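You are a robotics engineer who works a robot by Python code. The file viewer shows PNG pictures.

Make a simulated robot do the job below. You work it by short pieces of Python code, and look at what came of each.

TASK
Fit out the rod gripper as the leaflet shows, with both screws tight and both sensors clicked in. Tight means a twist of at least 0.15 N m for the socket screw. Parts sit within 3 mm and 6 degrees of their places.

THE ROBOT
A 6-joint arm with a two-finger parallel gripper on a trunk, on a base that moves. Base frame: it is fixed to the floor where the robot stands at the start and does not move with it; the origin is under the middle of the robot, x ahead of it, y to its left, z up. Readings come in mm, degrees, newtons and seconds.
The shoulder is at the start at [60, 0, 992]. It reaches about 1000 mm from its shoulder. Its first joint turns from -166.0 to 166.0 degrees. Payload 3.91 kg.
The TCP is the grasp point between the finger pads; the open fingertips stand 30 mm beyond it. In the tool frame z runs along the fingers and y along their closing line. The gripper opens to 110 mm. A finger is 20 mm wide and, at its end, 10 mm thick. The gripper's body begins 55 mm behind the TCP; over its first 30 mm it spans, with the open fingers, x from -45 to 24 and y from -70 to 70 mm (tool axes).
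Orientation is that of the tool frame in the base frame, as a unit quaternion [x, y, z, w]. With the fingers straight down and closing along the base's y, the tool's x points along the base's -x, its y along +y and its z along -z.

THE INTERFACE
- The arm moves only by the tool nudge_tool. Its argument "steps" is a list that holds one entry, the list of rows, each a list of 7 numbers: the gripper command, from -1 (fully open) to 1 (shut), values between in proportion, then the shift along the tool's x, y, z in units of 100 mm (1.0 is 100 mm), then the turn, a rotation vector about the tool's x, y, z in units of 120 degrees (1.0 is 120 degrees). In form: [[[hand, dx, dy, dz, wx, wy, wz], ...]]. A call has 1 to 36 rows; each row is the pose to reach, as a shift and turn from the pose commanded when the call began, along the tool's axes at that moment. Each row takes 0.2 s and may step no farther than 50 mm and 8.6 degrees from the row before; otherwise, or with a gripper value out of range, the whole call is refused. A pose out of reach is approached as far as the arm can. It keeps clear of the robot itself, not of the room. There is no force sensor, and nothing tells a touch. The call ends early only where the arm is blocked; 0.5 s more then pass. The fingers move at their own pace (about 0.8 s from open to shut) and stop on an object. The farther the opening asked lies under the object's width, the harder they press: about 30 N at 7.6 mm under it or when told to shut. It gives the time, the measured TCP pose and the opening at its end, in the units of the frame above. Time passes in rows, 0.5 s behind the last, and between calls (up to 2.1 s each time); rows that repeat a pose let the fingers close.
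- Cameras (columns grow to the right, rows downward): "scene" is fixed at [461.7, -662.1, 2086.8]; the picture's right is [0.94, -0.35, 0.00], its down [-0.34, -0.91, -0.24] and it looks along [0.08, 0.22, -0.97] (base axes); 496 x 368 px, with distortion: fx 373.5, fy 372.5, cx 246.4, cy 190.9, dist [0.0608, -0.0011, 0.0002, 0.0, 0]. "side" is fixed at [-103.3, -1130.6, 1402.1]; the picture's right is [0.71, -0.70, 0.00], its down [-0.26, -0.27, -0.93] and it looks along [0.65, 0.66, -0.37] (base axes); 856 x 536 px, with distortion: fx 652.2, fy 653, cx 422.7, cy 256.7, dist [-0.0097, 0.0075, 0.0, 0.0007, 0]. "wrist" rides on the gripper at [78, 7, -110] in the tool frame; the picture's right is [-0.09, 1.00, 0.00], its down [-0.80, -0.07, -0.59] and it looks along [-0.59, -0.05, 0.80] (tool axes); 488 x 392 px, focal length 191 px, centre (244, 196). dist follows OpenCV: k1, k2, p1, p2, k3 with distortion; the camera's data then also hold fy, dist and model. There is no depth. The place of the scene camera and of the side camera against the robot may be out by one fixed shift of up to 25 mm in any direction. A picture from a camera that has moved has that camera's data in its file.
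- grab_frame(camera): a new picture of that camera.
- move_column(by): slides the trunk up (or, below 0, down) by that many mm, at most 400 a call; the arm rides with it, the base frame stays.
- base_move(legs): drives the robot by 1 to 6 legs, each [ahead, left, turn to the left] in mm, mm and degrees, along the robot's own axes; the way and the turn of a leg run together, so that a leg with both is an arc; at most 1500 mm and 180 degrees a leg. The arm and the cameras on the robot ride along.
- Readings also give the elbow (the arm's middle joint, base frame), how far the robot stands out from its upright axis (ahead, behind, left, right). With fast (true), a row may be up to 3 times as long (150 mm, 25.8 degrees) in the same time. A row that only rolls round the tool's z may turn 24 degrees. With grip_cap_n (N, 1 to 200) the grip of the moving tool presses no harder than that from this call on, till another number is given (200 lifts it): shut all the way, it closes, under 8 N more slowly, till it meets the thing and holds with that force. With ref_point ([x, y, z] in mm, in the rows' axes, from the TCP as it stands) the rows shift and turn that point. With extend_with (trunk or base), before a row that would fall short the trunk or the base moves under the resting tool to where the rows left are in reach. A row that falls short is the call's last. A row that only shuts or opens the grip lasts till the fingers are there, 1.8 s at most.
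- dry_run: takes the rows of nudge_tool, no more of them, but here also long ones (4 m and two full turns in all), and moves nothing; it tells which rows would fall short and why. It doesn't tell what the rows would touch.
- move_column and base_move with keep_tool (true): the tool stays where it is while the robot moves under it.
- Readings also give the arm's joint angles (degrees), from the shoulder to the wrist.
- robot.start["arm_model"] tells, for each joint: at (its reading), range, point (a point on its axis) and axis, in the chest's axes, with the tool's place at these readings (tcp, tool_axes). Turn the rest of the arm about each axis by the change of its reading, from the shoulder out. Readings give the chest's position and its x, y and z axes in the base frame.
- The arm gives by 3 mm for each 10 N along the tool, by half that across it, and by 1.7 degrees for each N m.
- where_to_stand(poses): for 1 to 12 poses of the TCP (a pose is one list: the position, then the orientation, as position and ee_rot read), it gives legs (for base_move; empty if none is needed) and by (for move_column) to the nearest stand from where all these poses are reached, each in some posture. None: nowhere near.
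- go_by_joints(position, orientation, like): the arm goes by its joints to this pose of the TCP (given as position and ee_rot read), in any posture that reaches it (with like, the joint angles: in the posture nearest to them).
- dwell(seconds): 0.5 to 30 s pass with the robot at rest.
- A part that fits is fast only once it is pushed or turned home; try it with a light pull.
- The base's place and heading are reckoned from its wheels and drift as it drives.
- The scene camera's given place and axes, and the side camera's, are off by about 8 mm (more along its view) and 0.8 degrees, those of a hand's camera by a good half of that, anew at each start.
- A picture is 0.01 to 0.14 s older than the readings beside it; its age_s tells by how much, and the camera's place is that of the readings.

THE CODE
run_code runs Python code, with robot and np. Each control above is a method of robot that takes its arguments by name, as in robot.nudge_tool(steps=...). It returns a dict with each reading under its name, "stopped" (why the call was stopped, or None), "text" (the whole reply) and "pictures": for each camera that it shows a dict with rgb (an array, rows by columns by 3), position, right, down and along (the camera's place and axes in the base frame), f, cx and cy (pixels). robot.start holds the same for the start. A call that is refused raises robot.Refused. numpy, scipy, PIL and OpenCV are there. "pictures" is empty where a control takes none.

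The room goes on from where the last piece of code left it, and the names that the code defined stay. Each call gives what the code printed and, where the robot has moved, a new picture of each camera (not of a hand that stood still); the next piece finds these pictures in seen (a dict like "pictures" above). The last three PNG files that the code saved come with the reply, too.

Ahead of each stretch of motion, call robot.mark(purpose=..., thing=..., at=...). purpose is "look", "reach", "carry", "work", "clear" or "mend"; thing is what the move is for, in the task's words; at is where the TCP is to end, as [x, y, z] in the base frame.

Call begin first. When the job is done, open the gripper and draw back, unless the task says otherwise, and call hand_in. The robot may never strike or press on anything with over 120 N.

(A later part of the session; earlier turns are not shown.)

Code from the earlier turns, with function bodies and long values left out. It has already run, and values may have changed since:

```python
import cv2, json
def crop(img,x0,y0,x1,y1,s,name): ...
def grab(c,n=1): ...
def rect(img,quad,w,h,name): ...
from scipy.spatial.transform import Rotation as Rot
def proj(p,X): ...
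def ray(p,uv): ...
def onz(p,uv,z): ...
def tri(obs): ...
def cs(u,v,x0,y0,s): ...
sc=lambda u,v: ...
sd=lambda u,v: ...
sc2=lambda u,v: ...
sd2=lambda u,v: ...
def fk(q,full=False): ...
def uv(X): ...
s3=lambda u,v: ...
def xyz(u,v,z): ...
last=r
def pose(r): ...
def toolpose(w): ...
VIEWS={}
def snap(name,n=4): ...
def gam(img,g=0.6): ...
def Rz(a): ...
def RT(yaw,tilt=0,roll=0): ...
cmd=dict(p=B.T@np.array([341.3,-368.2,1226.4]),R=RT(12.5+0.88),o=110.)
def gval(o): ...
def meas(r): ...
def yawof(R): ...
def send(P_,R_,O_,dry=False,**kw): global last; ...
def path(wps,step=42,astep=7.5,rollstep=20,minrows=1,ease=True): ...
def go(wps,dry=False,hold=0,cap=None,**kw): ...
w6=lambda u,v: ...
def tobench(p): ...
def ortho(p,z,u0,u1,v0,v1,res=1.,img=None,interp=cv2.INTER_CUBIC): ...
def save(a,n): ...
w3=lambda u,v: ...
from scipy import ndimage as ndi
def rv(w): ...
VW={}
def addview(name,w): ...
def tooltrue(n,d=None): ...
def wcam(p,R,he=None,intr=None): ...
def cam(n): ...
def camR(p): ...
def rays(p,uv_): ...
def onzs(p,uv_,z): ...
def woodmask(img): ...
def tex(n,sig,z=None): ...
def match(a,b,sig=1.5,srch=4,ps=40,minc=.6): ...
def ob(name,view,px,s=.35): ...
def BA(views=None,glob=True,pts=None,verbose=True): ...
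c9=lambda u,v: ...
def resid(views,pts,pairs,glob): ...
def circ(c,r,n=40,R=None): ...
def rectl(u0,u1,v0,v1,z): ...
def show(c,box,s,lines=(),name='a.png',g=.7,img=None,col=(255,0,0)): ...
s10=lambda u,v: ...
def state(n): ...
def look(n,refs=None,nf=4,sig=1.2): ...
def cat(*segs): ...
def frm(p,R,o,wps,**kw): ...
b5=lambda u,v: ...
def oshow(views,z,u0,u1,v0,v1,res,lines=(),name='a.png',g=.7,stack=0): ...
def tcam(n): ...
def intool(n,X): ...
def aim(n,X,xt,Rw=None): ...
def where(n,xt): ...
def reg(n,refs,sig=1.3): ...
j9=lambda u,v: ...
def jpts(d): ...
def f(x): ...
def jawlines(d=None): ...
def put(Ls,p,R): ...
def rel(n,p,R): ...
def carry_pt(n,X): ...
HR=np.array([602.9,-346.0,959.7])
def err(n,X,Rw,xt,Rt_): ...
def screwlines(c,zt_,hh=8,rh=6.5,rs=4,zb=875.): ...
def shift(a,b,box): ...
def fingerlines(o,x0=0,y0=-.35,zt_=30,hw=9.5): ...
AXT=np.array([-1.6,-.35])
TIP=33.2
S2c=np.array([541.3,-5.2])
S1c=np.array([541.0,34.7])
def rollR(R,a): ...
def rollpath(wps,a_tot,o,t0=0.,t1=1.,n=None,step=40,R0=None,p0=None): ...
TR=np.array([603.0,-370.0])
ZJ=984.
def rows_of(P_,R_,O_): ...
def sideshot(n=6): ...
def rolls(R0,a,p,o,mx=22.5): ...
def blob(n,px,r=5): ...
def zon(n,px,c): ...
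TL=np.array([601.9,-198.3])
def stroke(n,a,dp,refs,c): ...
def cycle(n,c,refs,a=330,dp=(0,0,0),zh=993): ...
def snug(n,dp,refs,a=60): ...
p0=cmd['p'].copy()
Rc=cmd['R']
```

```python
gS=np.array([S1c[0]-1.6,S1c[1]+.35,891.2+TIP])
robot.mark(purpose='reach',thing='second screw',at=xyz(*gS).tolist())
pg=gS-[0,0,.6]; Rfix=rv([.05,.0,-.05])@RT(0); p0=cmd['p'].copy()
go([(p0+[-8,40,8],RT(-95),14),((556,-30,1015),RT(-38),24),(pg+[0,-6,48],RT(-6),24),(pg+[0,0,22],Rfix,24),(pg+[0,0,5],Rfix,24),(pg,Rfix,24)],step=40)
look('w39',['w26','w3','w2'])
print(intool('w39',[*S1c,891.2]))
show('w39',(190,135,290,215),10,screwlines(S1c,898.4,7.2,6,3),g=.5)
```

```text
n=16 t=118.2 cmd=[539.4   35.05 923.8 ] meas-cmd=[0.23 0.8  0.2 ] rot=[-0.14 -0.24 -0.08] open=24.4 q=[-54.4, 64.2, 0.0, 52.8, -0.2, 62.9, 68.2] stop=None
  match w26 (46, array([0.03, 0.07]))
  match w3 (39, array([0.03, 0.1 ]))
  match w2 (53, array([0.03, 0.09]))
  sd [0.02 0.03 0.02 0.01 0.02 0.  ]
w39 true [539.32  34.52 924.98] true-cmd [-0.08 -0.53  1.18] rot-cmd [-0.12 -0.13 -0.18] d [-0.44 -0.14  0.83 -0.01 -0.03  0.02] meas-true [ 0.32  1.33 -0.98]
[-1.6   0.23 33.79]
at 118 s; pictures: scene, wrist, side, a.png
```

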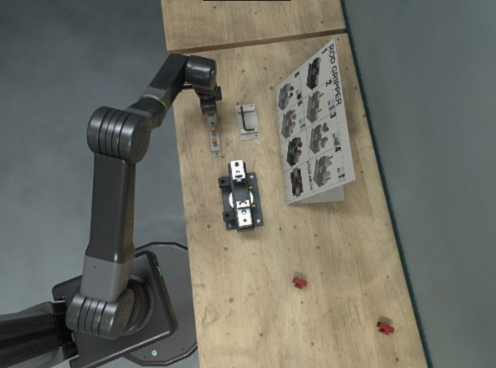

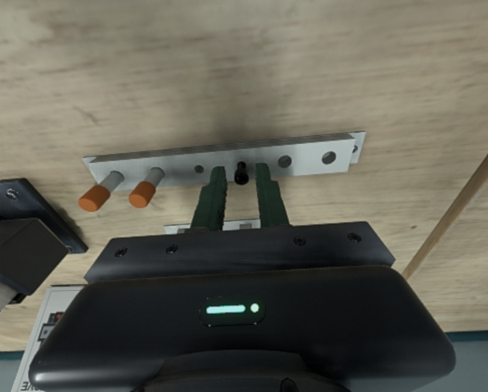

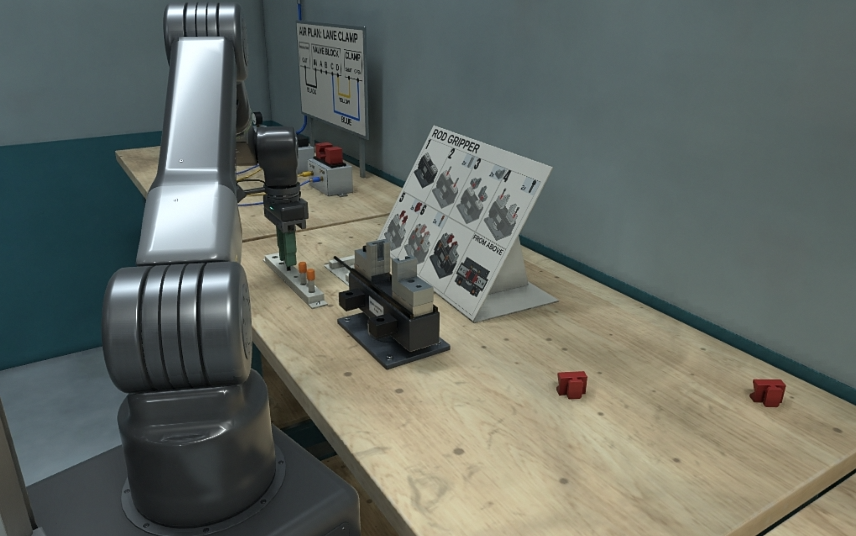

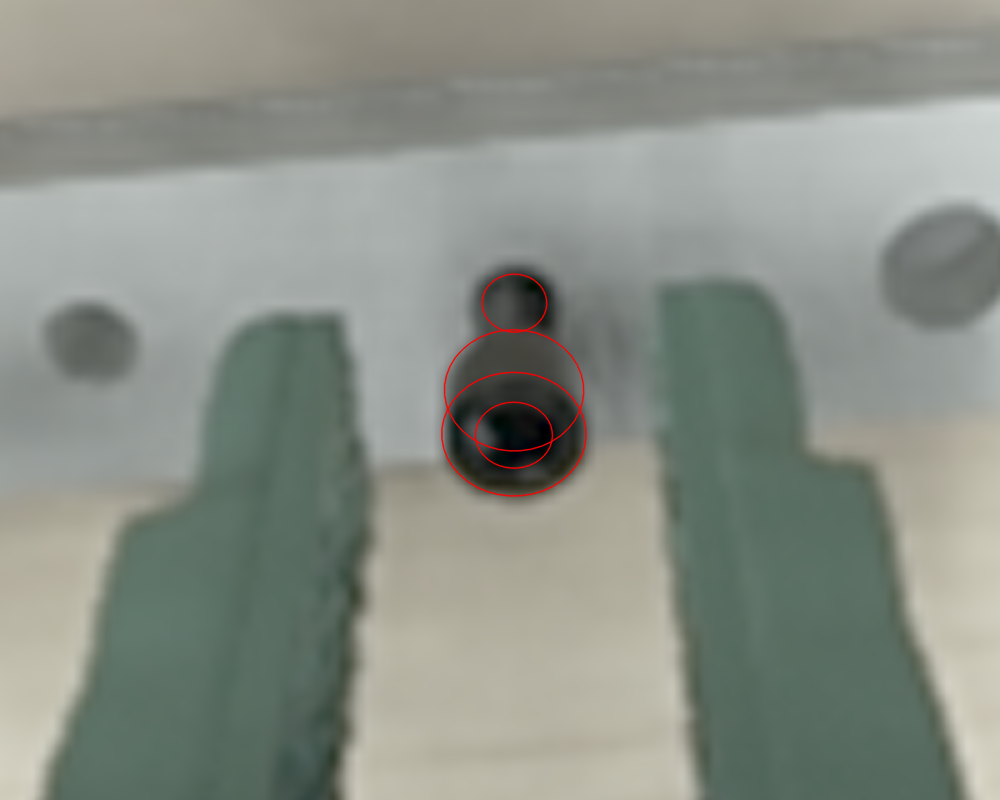

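```python
print(cmd['p'],yawof(cmd['R']),cmd['o'],list(VW)[-3:]); print(last['text'])
g=grab('wrist',1); print(g['position'],VIEWS['w39']['position'],np.abs(g['rgb']-VW['w39']['rgb']).mean())
```

```text
[539.4   35.05 923.8 ] -0.04999999365380569 24.0 ['w37b', 'w38', 'w39']
t: 118.2
position: [534.6, -81.8, 924.0]
ee_rot: [0.11, 0.994, -0.001, 0.002]
opening: 24.4
joint angles: [-54.4, 64.2, 0.0, 52.8, -0.2, 62.9, 68.2]
elbow: [308.8, -289.3, 1336.2]
joints allow a turn about the tool's z of: [100.0, -240.0]
trunk travel left (down, up): [-522.0, 18.0]
robot x, y, heading: [46.3, -595.6, 0.9]
stands out: [550.0, 280.0, 598.0, 280.0]
chest position: [44.0, -590.9, 1105.1]
chest axes: [[0.9999, 0.0161, -0.001], [-0.0161, 0.9999, -0.002], [0.001, 0.002, 1.0]]
[ 460.4  -58.2 1034. ] [ 460.4  -58.2 1034. ] 3.70575
at 118 s; pictures: none, as the robot has not moved
```

```python
pg=cmd['p']+[0,.5,-.7]; Rg=cmd['R']
send([pg,pg,pg],[Rg]*3,[19,0,0])
look('w40',['w39','w26'])
sT2=intool('w40',[*S1c,898.4]); print(sT2)
robot.mark(purpose='carry',thing='second screw',at=xyz(*TR,1023).tolist())
a=([pg+[0,0,7],pg+[0,0,18],pg+[0,0,30]],[Rg]*3,[0]*3)
h=np.array([TR[0]-.2,TR[1]+.3,ZJ+64+9])
b=rollpath([pg+[1,-6,70],(550,-140,1058),(556,-315,1066),(586,-366,1064),h],-196,0,p0=pg+[0,0,30],t1=.9)
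send(*cat(a,b,([h],[b[1][-1]],[0])),fast=True)
look('w41',['w28','w23','w12','w1','side'])
Ls=[circ(sT2,6),circ(sT2+[0,0,7.2],6),circ(sT2+[0,0,37],3)]
a=show(tcam('w40'),(215,125,265,195),13,Ls,None,g=.5); b=show(tcam('w41'),(215,125,265,195),13,Ls,None,g=.5); save(np.hstack([a,b]),'a.png')
oshow(['w41'],ZJ,578,626,-390,-328,.06,[circ([*TR,ZJ],4.5),circ([*HR[:2],ZJ],6.5),(circ([*HR[:2],976.15],4)-cam('w41')['position'])*((ZJ-cam('w41')['position'][2])/(976.15-cam('w41')['position'][2]))+cam('w41')['position']],'b.png')
print(where('w41',sT2+[0,0,37])-[*TR,ZJ])
```

```text
n=3 t=119.8 cmd=[539.4   35.55 923.1 ] meas-cmd=[0.24 0.71 0.6 ] rot=[ 0.2  -0.2  -0.19] open=11.5 q=[-54.4, 64.2, 0.0, 52.9, 0.0, 62.6, 68.0] stop=None
  match w39 (54, array([0.01, 0.04]))
  match w26 (46, array([0.03, 0.07]))
  sd [0.02 0.02 0.01 0.01 0.01 0.  ]
w40 true [539.26  34.96 924.68] true-cmd [-0.14 -0.59  1.58] rot-cmd [ 0.15 -0.04 -0.19] d [-0.05 -0.49  0.3  -0.06 -0.03  0.08] meas-true [ 0.38  1.3  -0.98]
[-1.72 -0.35 26.28]
n=18 t=123.6 cmd=[ 602.8 -369.7 1057. ] meas-cmd=[ 1.39 -0.71  0.2 ] rot=[ 0.01 -0.22 -0.01] open=11.5 q=[-21.8, 26.9, 0.0, 98.9, 0.0, 54.2, -160.8] stop=None
  match w28 (87, array([0.06, 0.1 ]))
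  match w23 (17, array([0.09, 0.12]))
  match w12 (83, array([0.06, 0.13]))
  match w1 (139, array([0.11, 0.15]))
  match side (145, array([0.08, 0.11]))
  sd [0.04 0.03 0.02 0.   0.01 0.  ]
w41 true [ 606.93 -370.8  1056.87] true-cmd [ 4.13 -1.1  -0.13] rot-cmd [-0.08 -0.07  0.12] d [2.63 0.01 0.37 0.02 0.02 0.05] meas-true [-2.73  0.39  0.33]
[ 2.25 -0.98  9.58]
at 124 s; pictures: scene, wrist, side, a.png, b.png
```

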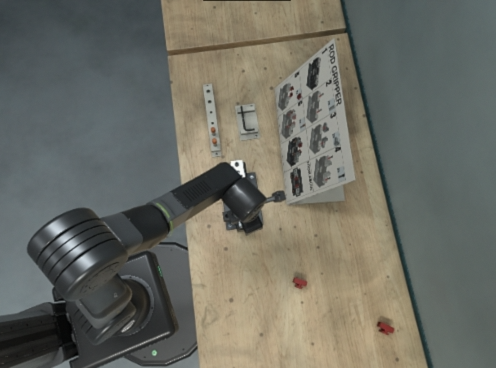

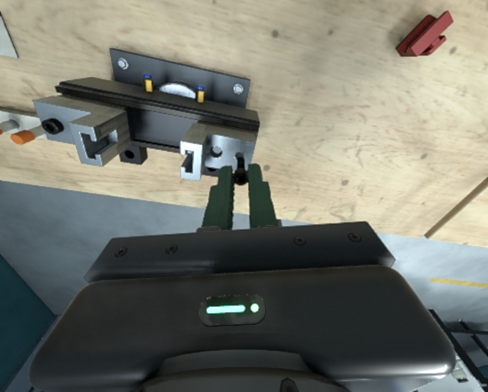

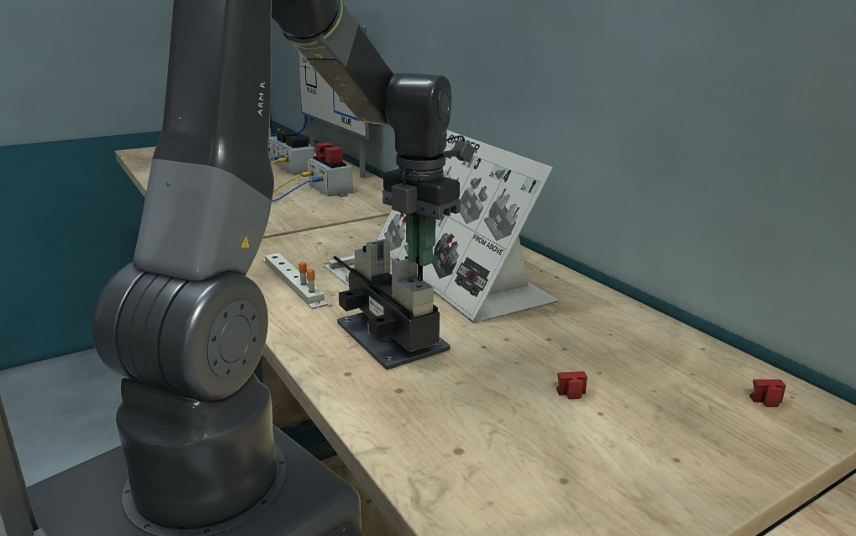

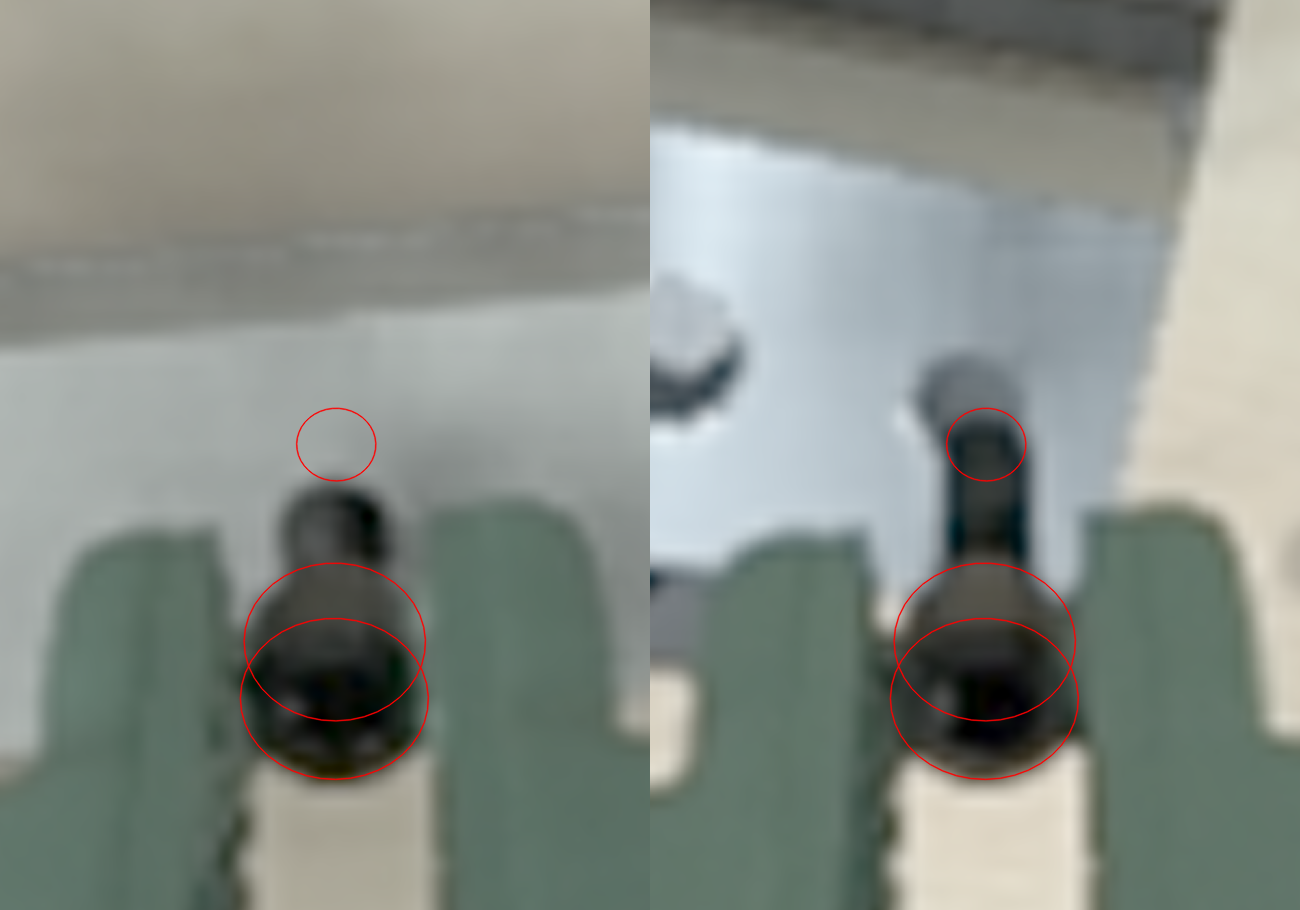

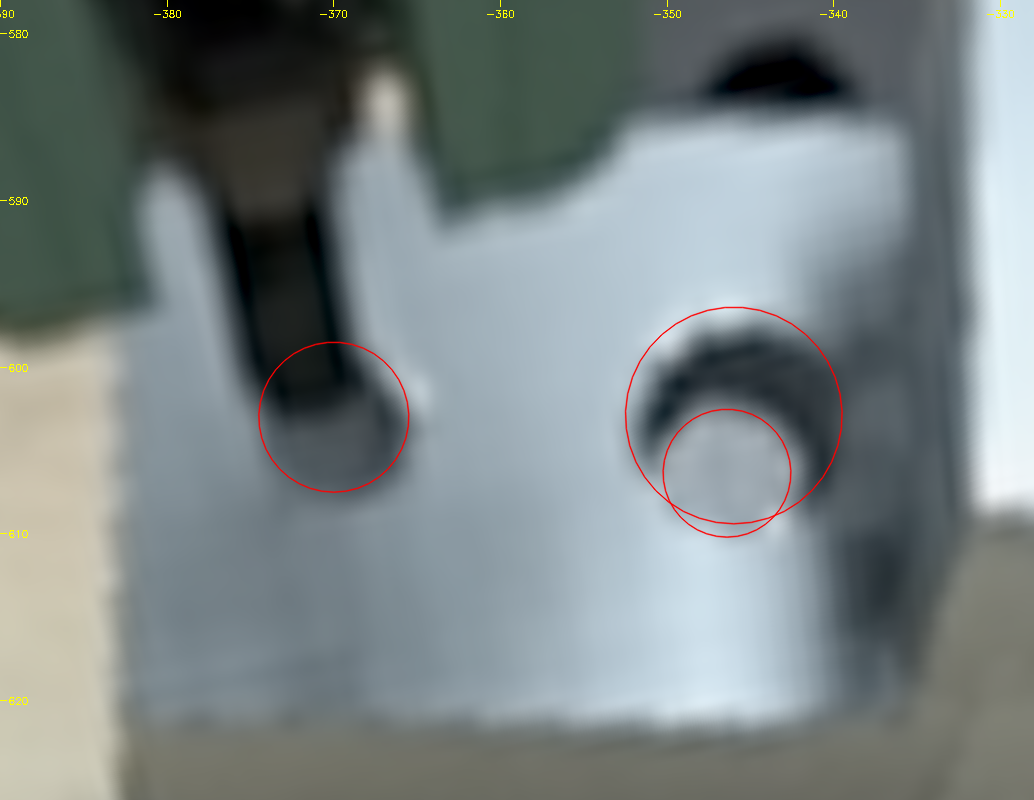

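```python
TR=np.array([603.0,-369.9]); sTip2=sT2+[0,0,37]
p,R=tooltrue('w41'); Rw=RT(yawof(R))
p1,Rc=aim('w41',[*TR,ZJ+5],sTip2,Rw); p1=p1+[.6,-.1,-.3]
zs=[0,3,7,13,20,26,30,32]
send([p1-[0,0,k] for k in zs],[Rc]*len(zs),[0]*len(zs))
look('w42',['w41','w28','w12']); e=where('w42',sTip2)-[*TR,960.1]; print(e)
if e[2]<.5 and np.abs(e[:2]).max()<1.6:
    robot.mark(purpose='work',thing='second screw, turn in',at=xyz(*TR,1019).tolist())
    p1=cmd['p']+[-.5*e[0],-.5*e[1],-.5]; Rc=cmd['R']
    send(*cat(([p1],[Rc],[0]),rolls(Rc,326,p1,0)))
    look('w43',['w23','w25','w41','w12']); print(where('w43',sTip2)-[*TR,960.1],where('w43',[*AXT,TIP]))
    q=proj(cam('w43'),[*TR,995])[0]; b=blob('w43',blob('w43',q)); print('head',zon('w43',b,TR))
save(np.hstack([show(tcam(n),(215,125,265,195),9,Ls,None,g=.5) for n in list(VW)[-3:]]),'a.png')
```

```text
n=8 t=125.4 cmd=[ 601.22 -368.76 1020.12] meas-cmd=[-0.55 -0.07  1.78] rot=[-0.14 -0.32 -0.01] open=11.6 q=[-22.2, 30.3, 0.0, 101.1, -0.2, 48.5, -160.2] stop=None
  match w41 (137, array([0.02, 0.04]))
  match w28 (71, array([0.05, 0.11]))
  match w12 (78, array([0.06, 0.12]))
  sd [0.03 0.02 0.02 0.   0.01 0.  ]
w42 true [ 603.73 -369.75 1022.46] true-cmd [ 2.51 -0.99  2.34] rot-cmd [-0.21 -0.22  0.01] d [ 1.99 -2.14  0.73 -0.09 -0.02 -0.09] meas-true [-3.06  0.92 -0.56]
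[-0.85 -0.14 -0.93]
n=17 t=129.2 cmd=[ 601.65 -368.69 1019.62] meas-cmd=[-0.07 -1.48  1.08] rot=[-0.14  0.03 -0.  ] open=11.5 q=[-22.0, 30.6, 0.0, 100.9, 0.2, 48.6, 165.5] stop=None
  match w23 (46, array([0.02, 0.05]))
  match w25 (42, array([0.02, 0.04]))
  match w41 (71, array([0.04, 0.07]))
  match w12 (59, array([0.07, 0.12]))
  sd [0.03 0.02 0.01 0.   0.01 0.  ]
w43 true [ 603.66 -369.12 1021.24] true-cmd [ 2.01 -0.42  1.63] rot-cmd [-0.11  0.08 -0.  ] d [ 3.01 -0.61 -0.89 -0.05  0.09  0.07] meas-true [-2.08 -1.05 -0.54]
[-0.87 -0.34 -2.14] [ 602.28 -370.13  988.05]
head [ 603.31 -370.21  995.46]
at 129 s; pictures: scene, wrist, side, a.png
```

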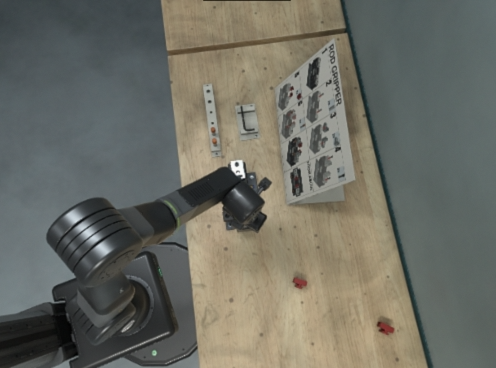

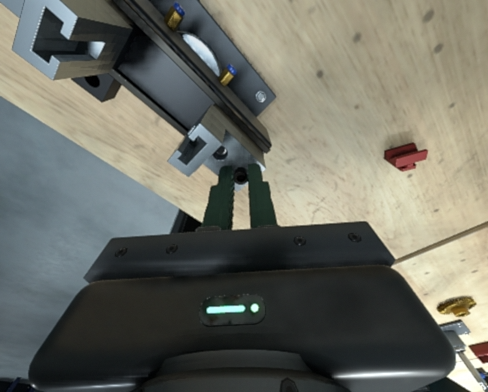

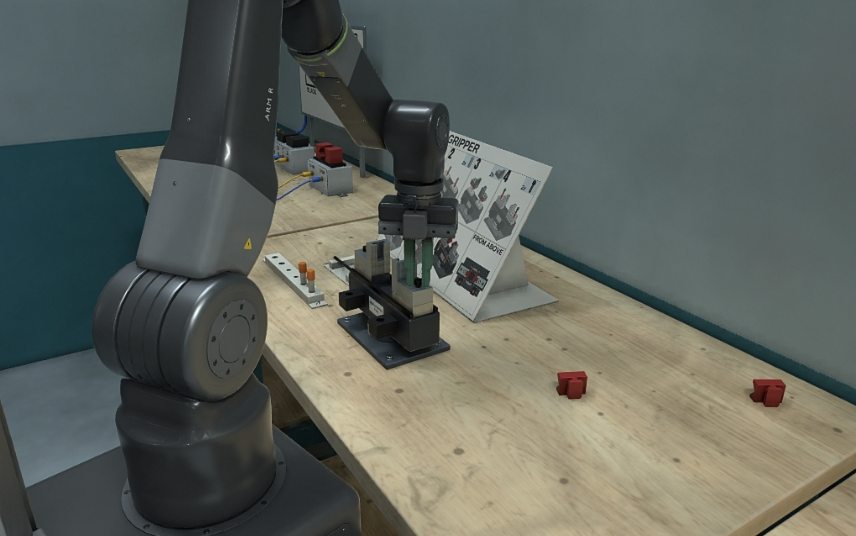

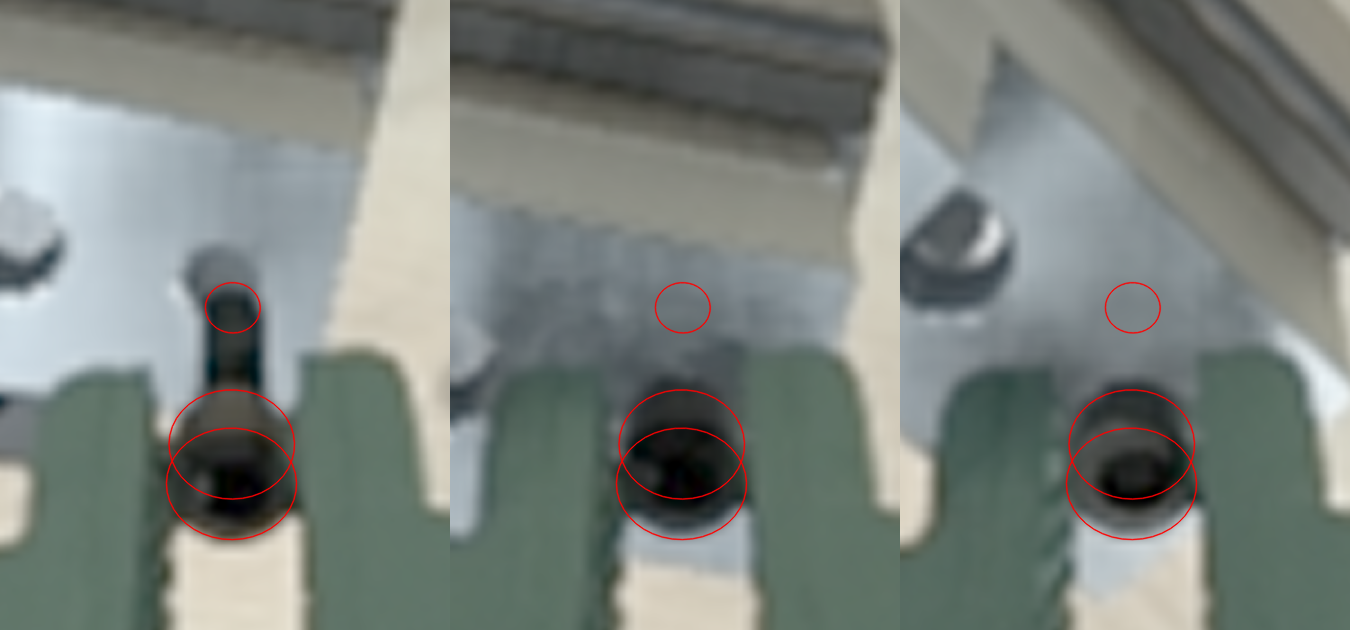

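```python
X=cycle('w44',TR,['w43','w41'],dp=(.4,0,-.9),zh=994.3)
if X[2]<995: X=cycle('w45',TR,['w44','w43'],zh=993.1)
if X[2]<993.9: X=cycle('w46',TR,['w45','w44'],zh=992)
if X[2]<992.8: X=cycle('w47',TR,['w46','w45'],a=190,zh=991.5)
save(np.hstack([show(tcam(n),(225,160,255,192),10,(),None,g=.4) for n in list(VW)[-5:]]),'a.png')
```

```text
n=35 t=137.5 cmd=[ 602.05 -368.69 1018.72] meas-cmd=[ 1.07 -0.11 -1.02] rot=[-0.04  0.09 -0.  ] open=12.3 q=[-22.0, 30.9, 0.0, 100.7, 0.3, 48.4, 165.3] stop=None
  match w43 (129, array([0.02, 0.03]))
  match w41 (69, array([0.03, 0.08]))
  sd [0.02 0.01 0.01 0.   0.01 0.  ]
w44 true [ 605.12 -367.6  1019.05] true-cmd [3.07 1.1  0.33] rot-cmd [-0.07  0.15  0.04] d [ 2.02 -0.44 -0.72  0.04 -0.02  0.04] meas-true [-2.   -1.21 -1.35]
axis [ 603.7  -368.59  985.85]
head [ 602.99 -369.89  994.35]
n=34 t=145.9 cmd=[ 602.05 -368.69 1018.72] meas-cmd=[ 0.67 -0.61 -1.02] rot=[ 0.05  0.15 -0.  ] open=11.4 q=[-21.9, 30.9, 0.0, 100.8, 0.4, 48.4, 165.1] stop=None
  match w44 (128, array([0.02, 0.03]))
  match w43 (130, array([0.01, 0.04]))
  sd [0.02 0.01 0.01 0.   0.   0.  ]
w45 true [ 604.65 -368.1  1019.02] true-cmd [2.6  0.59 0.3 ] rot-cmd [ 0.06  0.16 -0.01] d [ 2.91 -0.65 -0.81 -0.14 -0.07 -0.02] meas-true [-1.93 -1.2  -1.32]
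axis [ 603.22 -369.02  985.82]
head [ 603.05 -369.95  993.16]
n=34 t=154.3 cmd=[ 602.05 -368.69 1018.72] meas-cmd=[ 0.67 -0.61 -0.92] rot=[-0.16  0.28 -0.36] open=12.0 q=[-22.1, 30.9, 0.0, 100.8, 0.2, 48.5, 165.7] stop=None
  match w45 (129, array([0.01, 0.03]))
  match w44 (128, array([0.02, 0.03]))
  sd [0.02 0.01 0.01 0.   0.   0.  ]
w46 true [ 604.7  -368.05 1019.2 ] true-cmd [2.65 0.65 0.49] rot-cmd [-0.11  0.2  -0.34] d [ 3.13 -0.01 -0.78 -0.15 -0.03 -0.04] meas-true [-1.98 -1.26 -1.4 ]
axis [ 603.24 -369.05  986.01]
head [ 603.5  -370.41  992.28]
n=22 t=160.4 cmd=[ 602.05 -368.69 1018.72] meas-cmd=[-1.16  0.72  1.78] rot=[ 0.15  0.21 -0.  ] open=10.6 q=[-21.9, 30.8, 0.0, 100.8, 0.4, 48.5, 165.0] stop=None
  match w46 (129, array([0.02, 0.03]))
  match w45 (129, array([0.01, 0.03]))
  sd [0.02 0.01 0.01 0.   0.   0.  ]
w47 true [ 604.14 -368.76 1020.08] true-cmd [ 2.1  -0.06  1.36] rot-cmd [0.02 0.07 0.13] d [ 2.74  0.34 -0.28 -0.13 -0.15  0.25] meas-true [-3.26  0.79  0.42]
axis [ 602.77 -369.7   986.88]
head [ 603.54 -370.45  992.69]
at 160 s; pictures: scene, wrist, side, a.png
```

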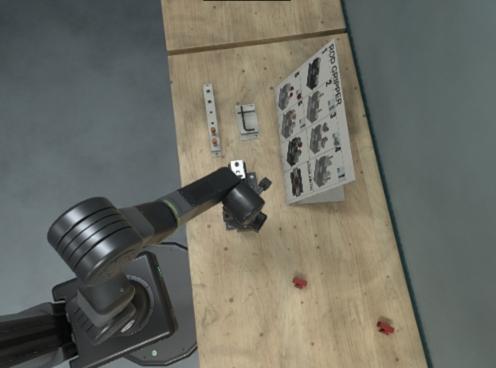

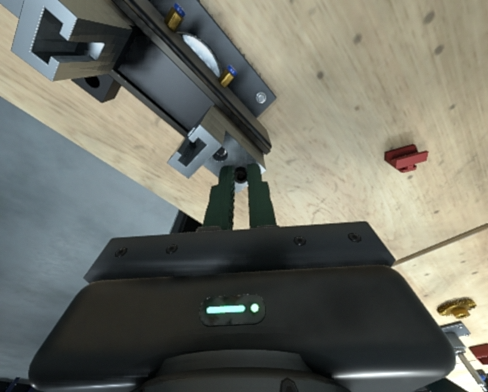

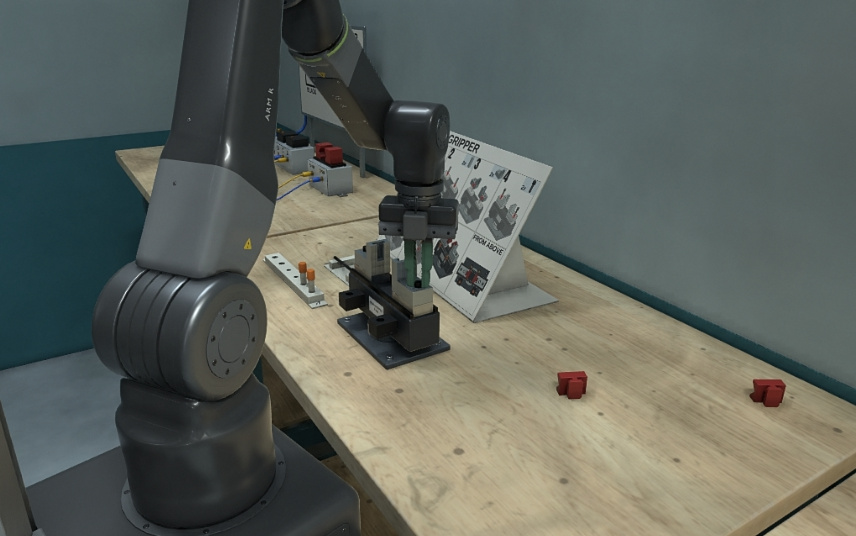

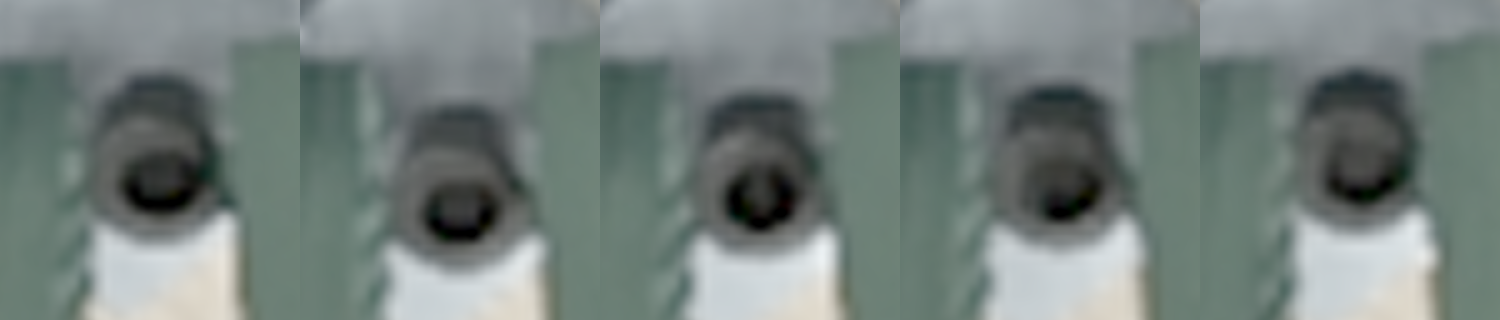

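```python
def headz(n,c,z0):
    cc=cam(n); d=np.asarray(c)-cc['position'][:2]; a0=np.arctan2(d[1],d[0]); g=cc['rgb'].mean(-1); zs=[]
    for a in a0+np.radians([-25,-12,0,12,25]):
        z=np.arange(z0-4,z0+4,.05); X=np.c_[np.full(len(z),c[0]+5.8*np.cos(a)),np.full(len(z),c[1]+5.8*np.sin(a)),z]
        q=proj(cc,X); I=ndi.map_coordinates(g,[q[:,1],q[:,0]],order=3); zs.append(z[np.argmax(np.gradient(I))])
    return np.round(zs,2)
for n,z in zip(['w43','w44','w45','w46','w47'],[995.4,994.3,993.1,992,991.5]): print(n,headz(n,TR,z).mean().round(2),headz(n,TR,z))
for n,z in zip(['w30','w32','w33','w34','w35','w36','w37b'],[995.3,994.1,993,992,991.5,991.5,991.5]): print(n,headz(n,TL,z).mean().round(2),headz(n,TL,z))
def hexang(n,c,z):
    cc=cam(n); g=np.sqrt(cc['rgb'].mean(-1)); a=np.radians(np.arange(0,360,3)); out=0
    for r in np.arange(2.4,3.7,.2):
        q=proj(cc,np.c_[c[0]+r*np.cos(a),c[1]+r*np.sin(a),np.full(len(a),z)]); I=ndi.map_coordinates(g,[q[:,1],q[:,0]],order=3); out=out+(-I*np.exp(6j*a)).mean()
    return round(np.degrees(np.angle(out))/6%60,1),round(abs(out),2)
for n,z in zip(['w30','w31','w32','w33','w34','w35','w36','w37a','w37b'],[995.3,995.3,994.1,993,991.9,991.5,991.5,991.5,991.5]): print(n,hexang(n,TL,z))
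for n in ['w26','w3','w4','w10','w2']: print(n,hexang(n,S2c,898.4),hexang(n,S1c,898.4))
ims=[np.clip(gam(ortho(cam(n),z,c[0]-8,c[0]+8,c[1]-8,c[1]+8,.055,interp=cv2.INTER_LANCZOS4),.45)*1.4,0,255) for n,c,z in [('w30',TL,995.3),('w31',TL,995.3),('w32',TL,994.1),('w33',TL,993),('w34',TL,991.9),('w35',TL,991.5),('w36',TL,991.5),('w37a',TL,991.5),('w37b',TL,991.5),('w47',TR,991.5)]]
ims=[i[:290,:290] for i in ims]; save(np.vstack([np.hstack(ims[:5]),np.hstack(ims[5:])]),'a.png')
```

```text
w43 996.18 [996.1  996.4  996.2  996.35 995.85]
w44 994.94 [994.75 995.1  995.1  994.95 994.8 ]
w45 993.74 [994.1  993.65 993.6  993.6  993.75]
w46 992.63 [992.8  992.45 992.65 992.45 992.8 ]
w47 992.34 [992.35 992.5  992.5  992.35 992.  ]
w30 993.4 [996.05 996.15 991.8  991.6  991.4 ]
w32 991.34 [994.8 990.5 990.7 990.6 990.1]
w33 990.22 [993.65 989.2  989.55 989.7  989.  ]
w34 989.03 [992.4  988.25 988.35 988.15 988.  ]
w35 989.49 [992.   991.95 988.05 987.95 987.5 ]
w36 988.74 [991.9  988.1  988.2  987.85 987.65]
w37b 989.6 [992.25 991.9  988.05 988.05 987.75]
w30 (np.float64(38.6), np.float64(0.17))
w31 (np.float64(14.1), np.float64(0.19))
w32 (np.float64(34.8), np.float64(0.26))
w33 (np.float64(8.5), np.float64(0.41))
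w34 (np.float64(33.6), np.float64(0.67))
w35 (np.float64(59.1), np.float64(0.62))
w36 (np.float64(4.9), np.float64(0.17))
w37a (np.float64(22.5), np.float64(0.34))
w37b (np.float64(49.3), np.float64(0.51))
w26 (np.float64(45.9), np.float64(0.37)) (np.float64(58.7), np.float64(0.58))
w3 (np.float64(0.1), np.float64(0.41)) (np.float64(7.9), np.float64(0.83))
w4 (np.float64(59.2), np.float64(0.94)) (np.float64(6.1), np.float64(0.42))
w10 (np.float64(51.2), np.float64(0.61)) (np.float64(52.5), np.float64(0.48))
w2 (np.float64(4.7), np.float64(0.37)) (np.float64(23.8), np.float64(0.11))
at 160 s; pictures: a.png
```

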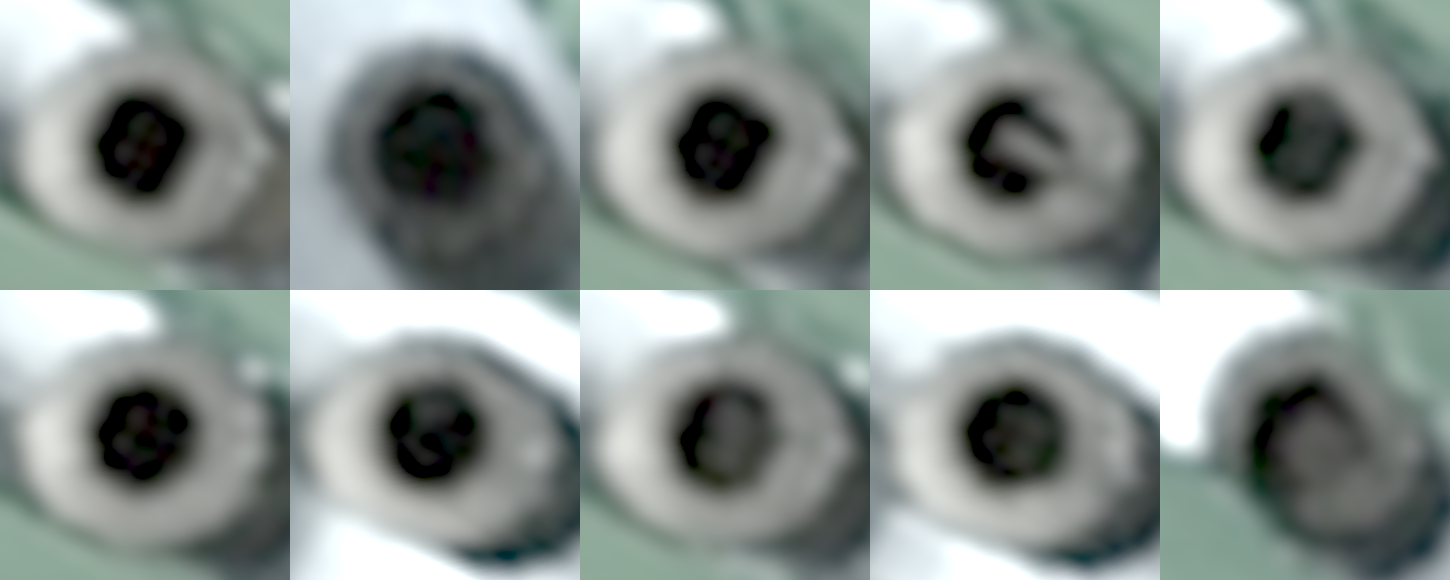

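```python
def prof(n,A,Bp,axis,half=7):
    """dark-bar profile across a leg, in the plane normal to the view"""
    cc=cam(n) if isinstance(n,str) else n; g=cc['rgb'].mean(-1); A=np.array(A,float); Bp=np.array(Bp,float); L_=(Bp-A)/np.linalg.norm(Bp-A)
    M=(A+Bp)/2; d=M-cc['position']; d-=L_*(d@L_); d/=np.linalg.norm(d); w=np.cross(L_,d); 
    if w[axis]<0: w=-w
    s=np.arange(-half,half,.05); t=np.linspace(0,1,40)
    X=A+(Bp-A)*t[:,None,None]+s[None,:,None]*w; q=proj(cc,X.reshape(-1,3))
    if q.min()<2 or q[:,0].max()>g.shape[1]-3: return None
    I=ndi.map_coordinates(g,[q[:,1],q[:,0]],order=3).reshape(len(t),-1).mean(0)
    k=np.argmin(ndi.gaussian_filter1d(I,20)); lo=I[k]; l=np.median(I[:25]); r_=np.median(I[-25:])
    a=s[np.where(I[:k]>(l+lo)/2)[0][-1]]; b=s[k+np.where(I[k:]>(r_+lo)/2)[0][0]]
    return dict(ang=np.degrees(np.arctan2(d[axis],-d[2])),w=b-a,c=(a+b)/2,wv=w,M=M,s=s,I=I,dist=np.linalg.norm(M-cc['position']))
import matplotlib; 
```

```text
Traceback (most recent call last):
  File "code61", line 14, in <module>
    import matplotlib;
    ^^^^^^^^^^^^^^^^^
ModuleNotFoundError: No module named 'matplotlib'
at 160 s; pictures: none, as the robot has not moved
```

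```python
rows=[];rows2=[]
for n in ['w5','w6','w7','w9','w12','w14','w28','w29','w31','w2','w1','scene']:
    try:
        o=prof(n,(646,-35,879),(646,-10,879),0)
        if o: print(n,'long',round(o['ang'],1),'w',round(o['w'],2),'c',round(o['c'],2),'dist',int(o['dist'])); rows.append((n,o))
    except Exception as e: pass
    try:
        o=prof(n,(658,-49,879),(674,-49,879),1,half=6)
        if o: print(n,'   short',round(o['ang'],1),'w',round(o['w'],2),'c',round(o['c'],2)); rows2.append((n,o))
    except Exception as e: pass
oshow(['w5','w14','w28','w31'],879,625,700,-70,55,.25,name='a.png',g=.45)
show('w9',(335,125,465,195),10,name='b.png',g=.45)
```

```text
w5 long 25.6 w 5.65 c -0.08 dist 343
w5    short 32.1 w 5.2 c 0.1
w6 long 26.6 w 5.25 c 0.07 dist 337
w6    short 34.0 w 5.1 c -0.0
w7 long 27.9 w 5.3 c 0.05 dist 327
w7    short 35.3 w 5.25 c -0.03
w9 long 29.0 w 5.15 c 0.07 dist 320
w9    short 36.5 w 5.55 c 0.02
w12    short 49.5 w 5.85 c -0.18
w14    short 52.2 w 6.0 c -0.25
w28 long -6.5 w 6.05 c 0.67 dist 327
w28    short 22.1 w 5.75 c -0.03
w29 long -7.5 w 6.1 c 0.7 dist 294
w2 long 41.7 w 6.1 c -0.1 dist 303
w2    short -29.3 w 4.75 c 0.97
w1 long 34.4 w 6.75 c -0.28 dist 617
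w1    short 28.4 w 5.35 c 0.02
scene long 3.0 w 7.0 c 0.6 dist 1288
scene    short 22.8 w 6.15 c 0.07
at 160 s; pictures: a.png, b.png
```

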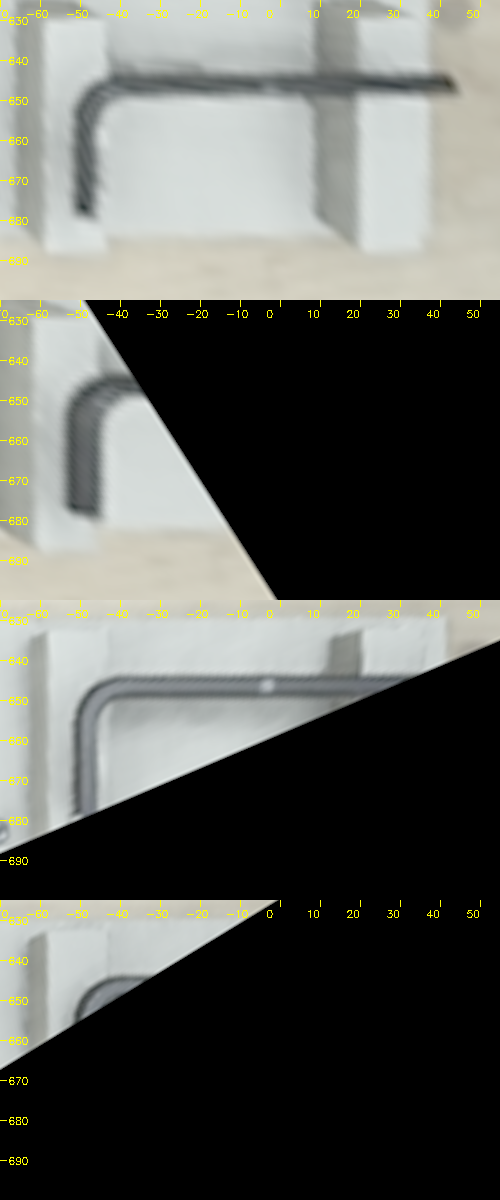

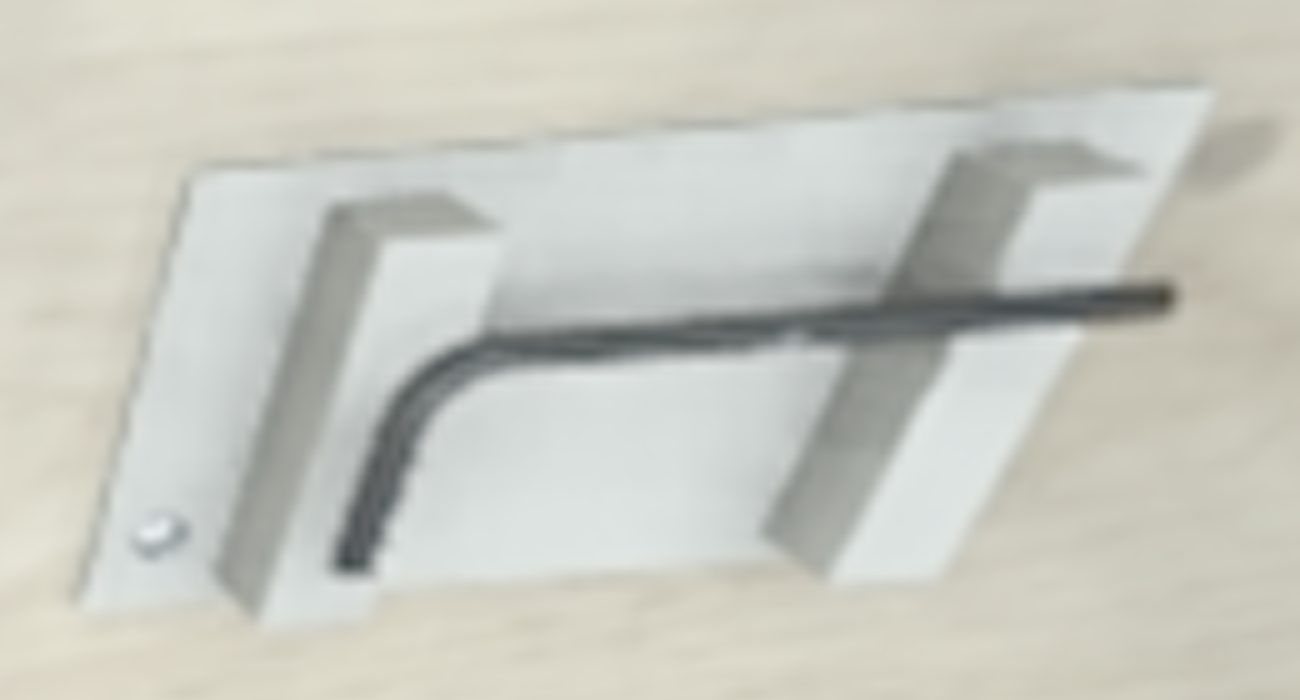

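```python
def dirv(a): return np.array([np.cos(np.radians(a)),np.sin(np.radians(a)),0])
robot.mark(purpose='clear',thing='second screw',at=xyz(603,-372,1032).tolist())
p0=cmd['p'].copy(); send([p0],[cmd['R']],[20])
l1=np.array([*TR,968])+72*dirv(-65)
robot.mark(purpose='look',thing='hex socket of the second screw',at=xyz(*l1).tolist())
go([(p0+[0,0,13],RT(-125),20),(p0+[12,-42,12],RT(-100),20),(l1+[-1,0,22],RT(-76),20),(l1,RT(-65),20)],step=30)
look('w48',['w43','w23','w41','side'],nf=6)
for z in (991.5,): print(hexang('w48',TR,z))
a=show('w48',(200,10,290,100),9,(),None,g=.45); b=np.clip(gam(ortho(cam('w48'),991.5,TR[0]-9,TR[0]+9,TR[1]-9,TR[1]+9,18/810),.45)*1.3,0,255)[:810,:810]
save(np.hstack([a,b]),'a.png')
```

```text
n=1 t=161.2 cmd=[ 602.05 -368.69 1018.72] meas-cmd=[ 1.49 -0.63 -0.12] rot=[-0.02 -0.17 -0.11] open=19.7 q=[-21.9, 30.8, 0.0, 100.9, 0.0, 48.1, 165.5] stop=None
n=9 t=163.4 cmd=[ 633.43 -435.15  968.  ] meas-cmd=[-0.83  0.37  1.5 ] rot=[ 0.1   0.21 -0.16] open=19.7 q=[-11.9, 37.1, 0.0, 102.0, 0.4, 40.9, 90.2] stop=None
  match w43 (37, array([0.03, 0.05]))
  match w23 (58, array([0.02, 0.06]))
  match w41 (47, array([0.06, 0.05]))
  match side (106, array([0.06, 0.11]))
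  sd [0.01 0.02 0.01 0.01 0.   0.  ]
w48 true [ 633.56 -434.46  969.06] true-cmd [0.13 0.69 1.06] rot-cmd [ 0.18  0.23 -0.05] d [ 1.68  0.79  0.   -0.   -0.02  0.01] meas-true [-0.96 -0.33  0.44]
(np.float64(19.8), np.float64(0.75))
at 163 s; pictures: scene, wrist, side, a.png
```

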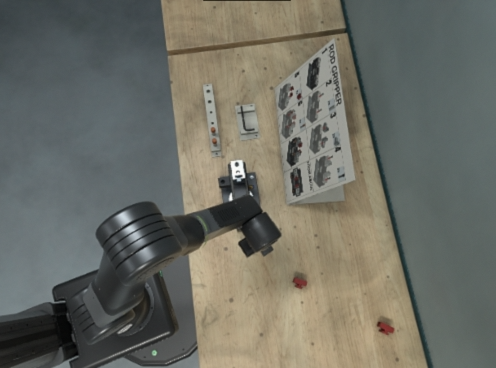

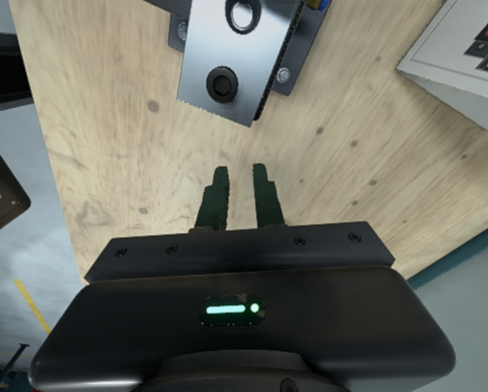

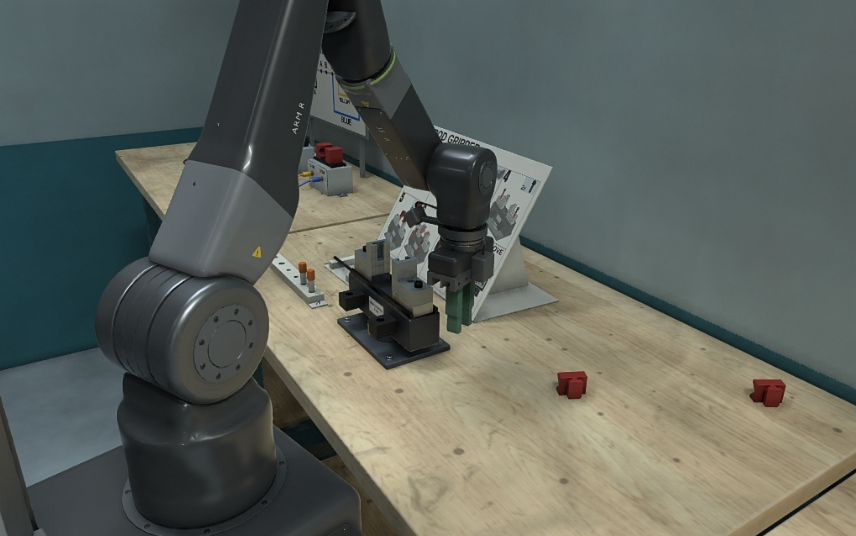

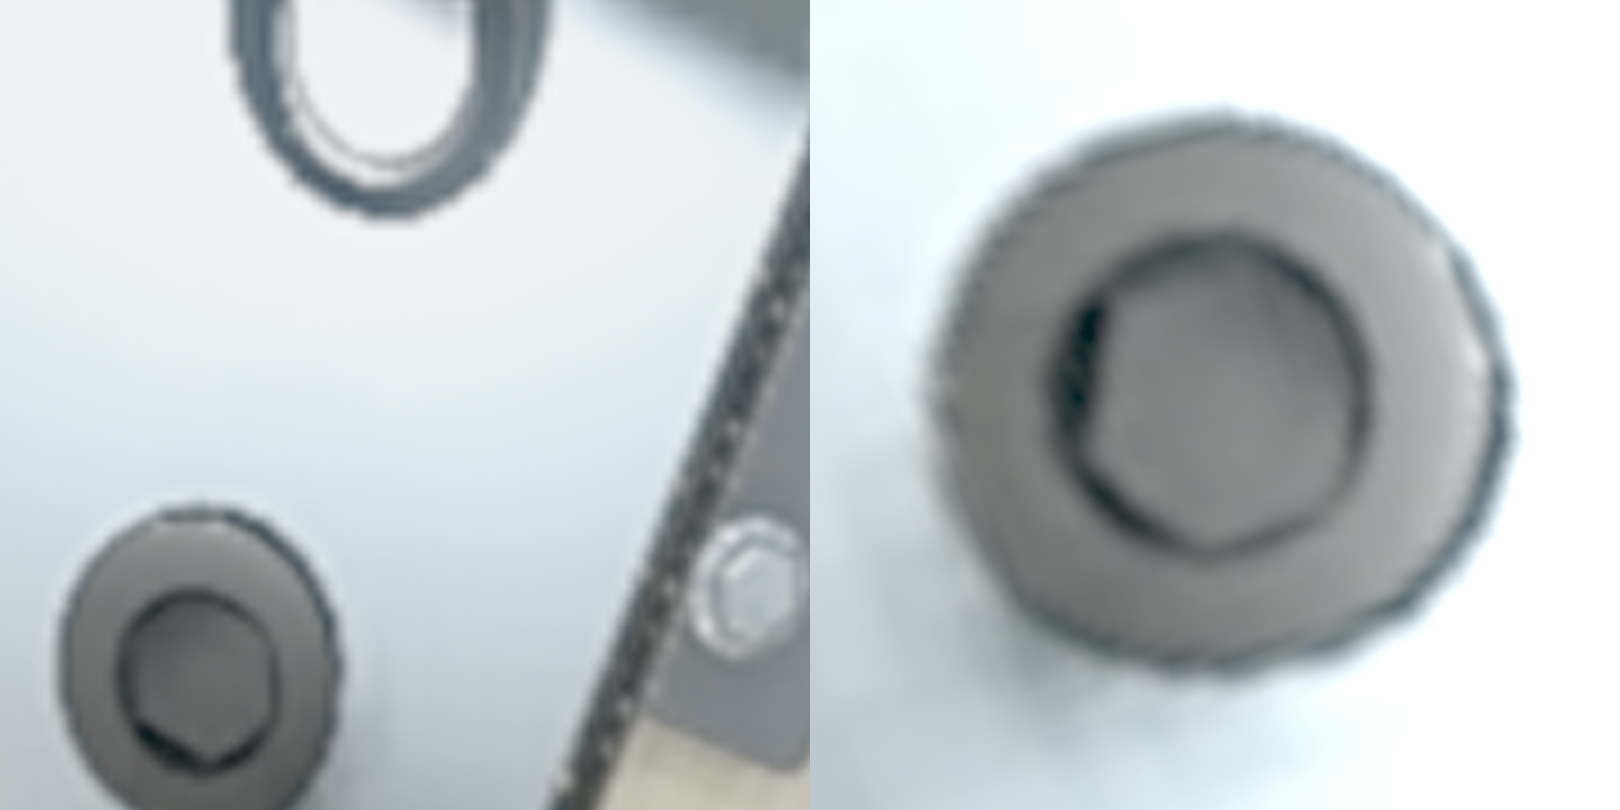

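```python
l2=np.array([*TL,968])+72*dirv(55)
robot.mark(purpose='look',thing='hex socket of the first screw',at=xyz(*l2).tolist())
go([((672,-395,975),RT(-40),17),((684,-280,978),RT(0),15),((670,-175,974),RT(36),14),(l2,RT(55),14)],step=36)
look('w49',['w5','w28','w30','w17','side'],nf=6)
def sock(n,c,z=991.5,half=9,N=700):
    return np.clip(gam(ortho(cam(n),z,c[0]-half,c[0]+half,c[1]-half,c[1]+half,2*half/N),.45)*1.3,0,255)[:N,:N]
def hexl(c,r,a,z): return np.array([[c[0]+r*np.cos(t),c[1]+r*np.sin(t),z] for t in np.radians(a+60*np.arange(7))])
save(np.hstack([sock('w48',TR),sock('w49',TL)]),'a.png')
```

```text
n=17 t=167.3 cmd=[ 643.2  -139.32  968.  ] meas-cmd=[ 0.45  1.67 -0.1 ] rot=[-0.32  0.06 -0.05] open=14.8 q=[-38.0, 52.1, 0.0, 70.6, 0.0, 57.5, -3.4] stop=None
  match w5 (8, array([0.08, 0.08]))
  match w28 (41, array([0.05, 0.1 ]))
  match w30 (30, array([0.04, 0.12]))
  match w17 (19, array([0.05, 0.13]))
  match side (27, array([0.04, 0.08]))
  sd [0.05 0.04 0.03 0.01 0.02 0.01]
w49 true [ 643.42 -140.59  968.01] true-cmd [ 0.23 -1.27  0.01] rot-cmd [-0.19  0.21 -0.07] d [-0.44 -1.48  0.07  0.03 -0.05 -0.03] meas-true [ 0.23  2.94 -0.11]
at 167 s; pictures: scene, wrist, side, a.png
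```

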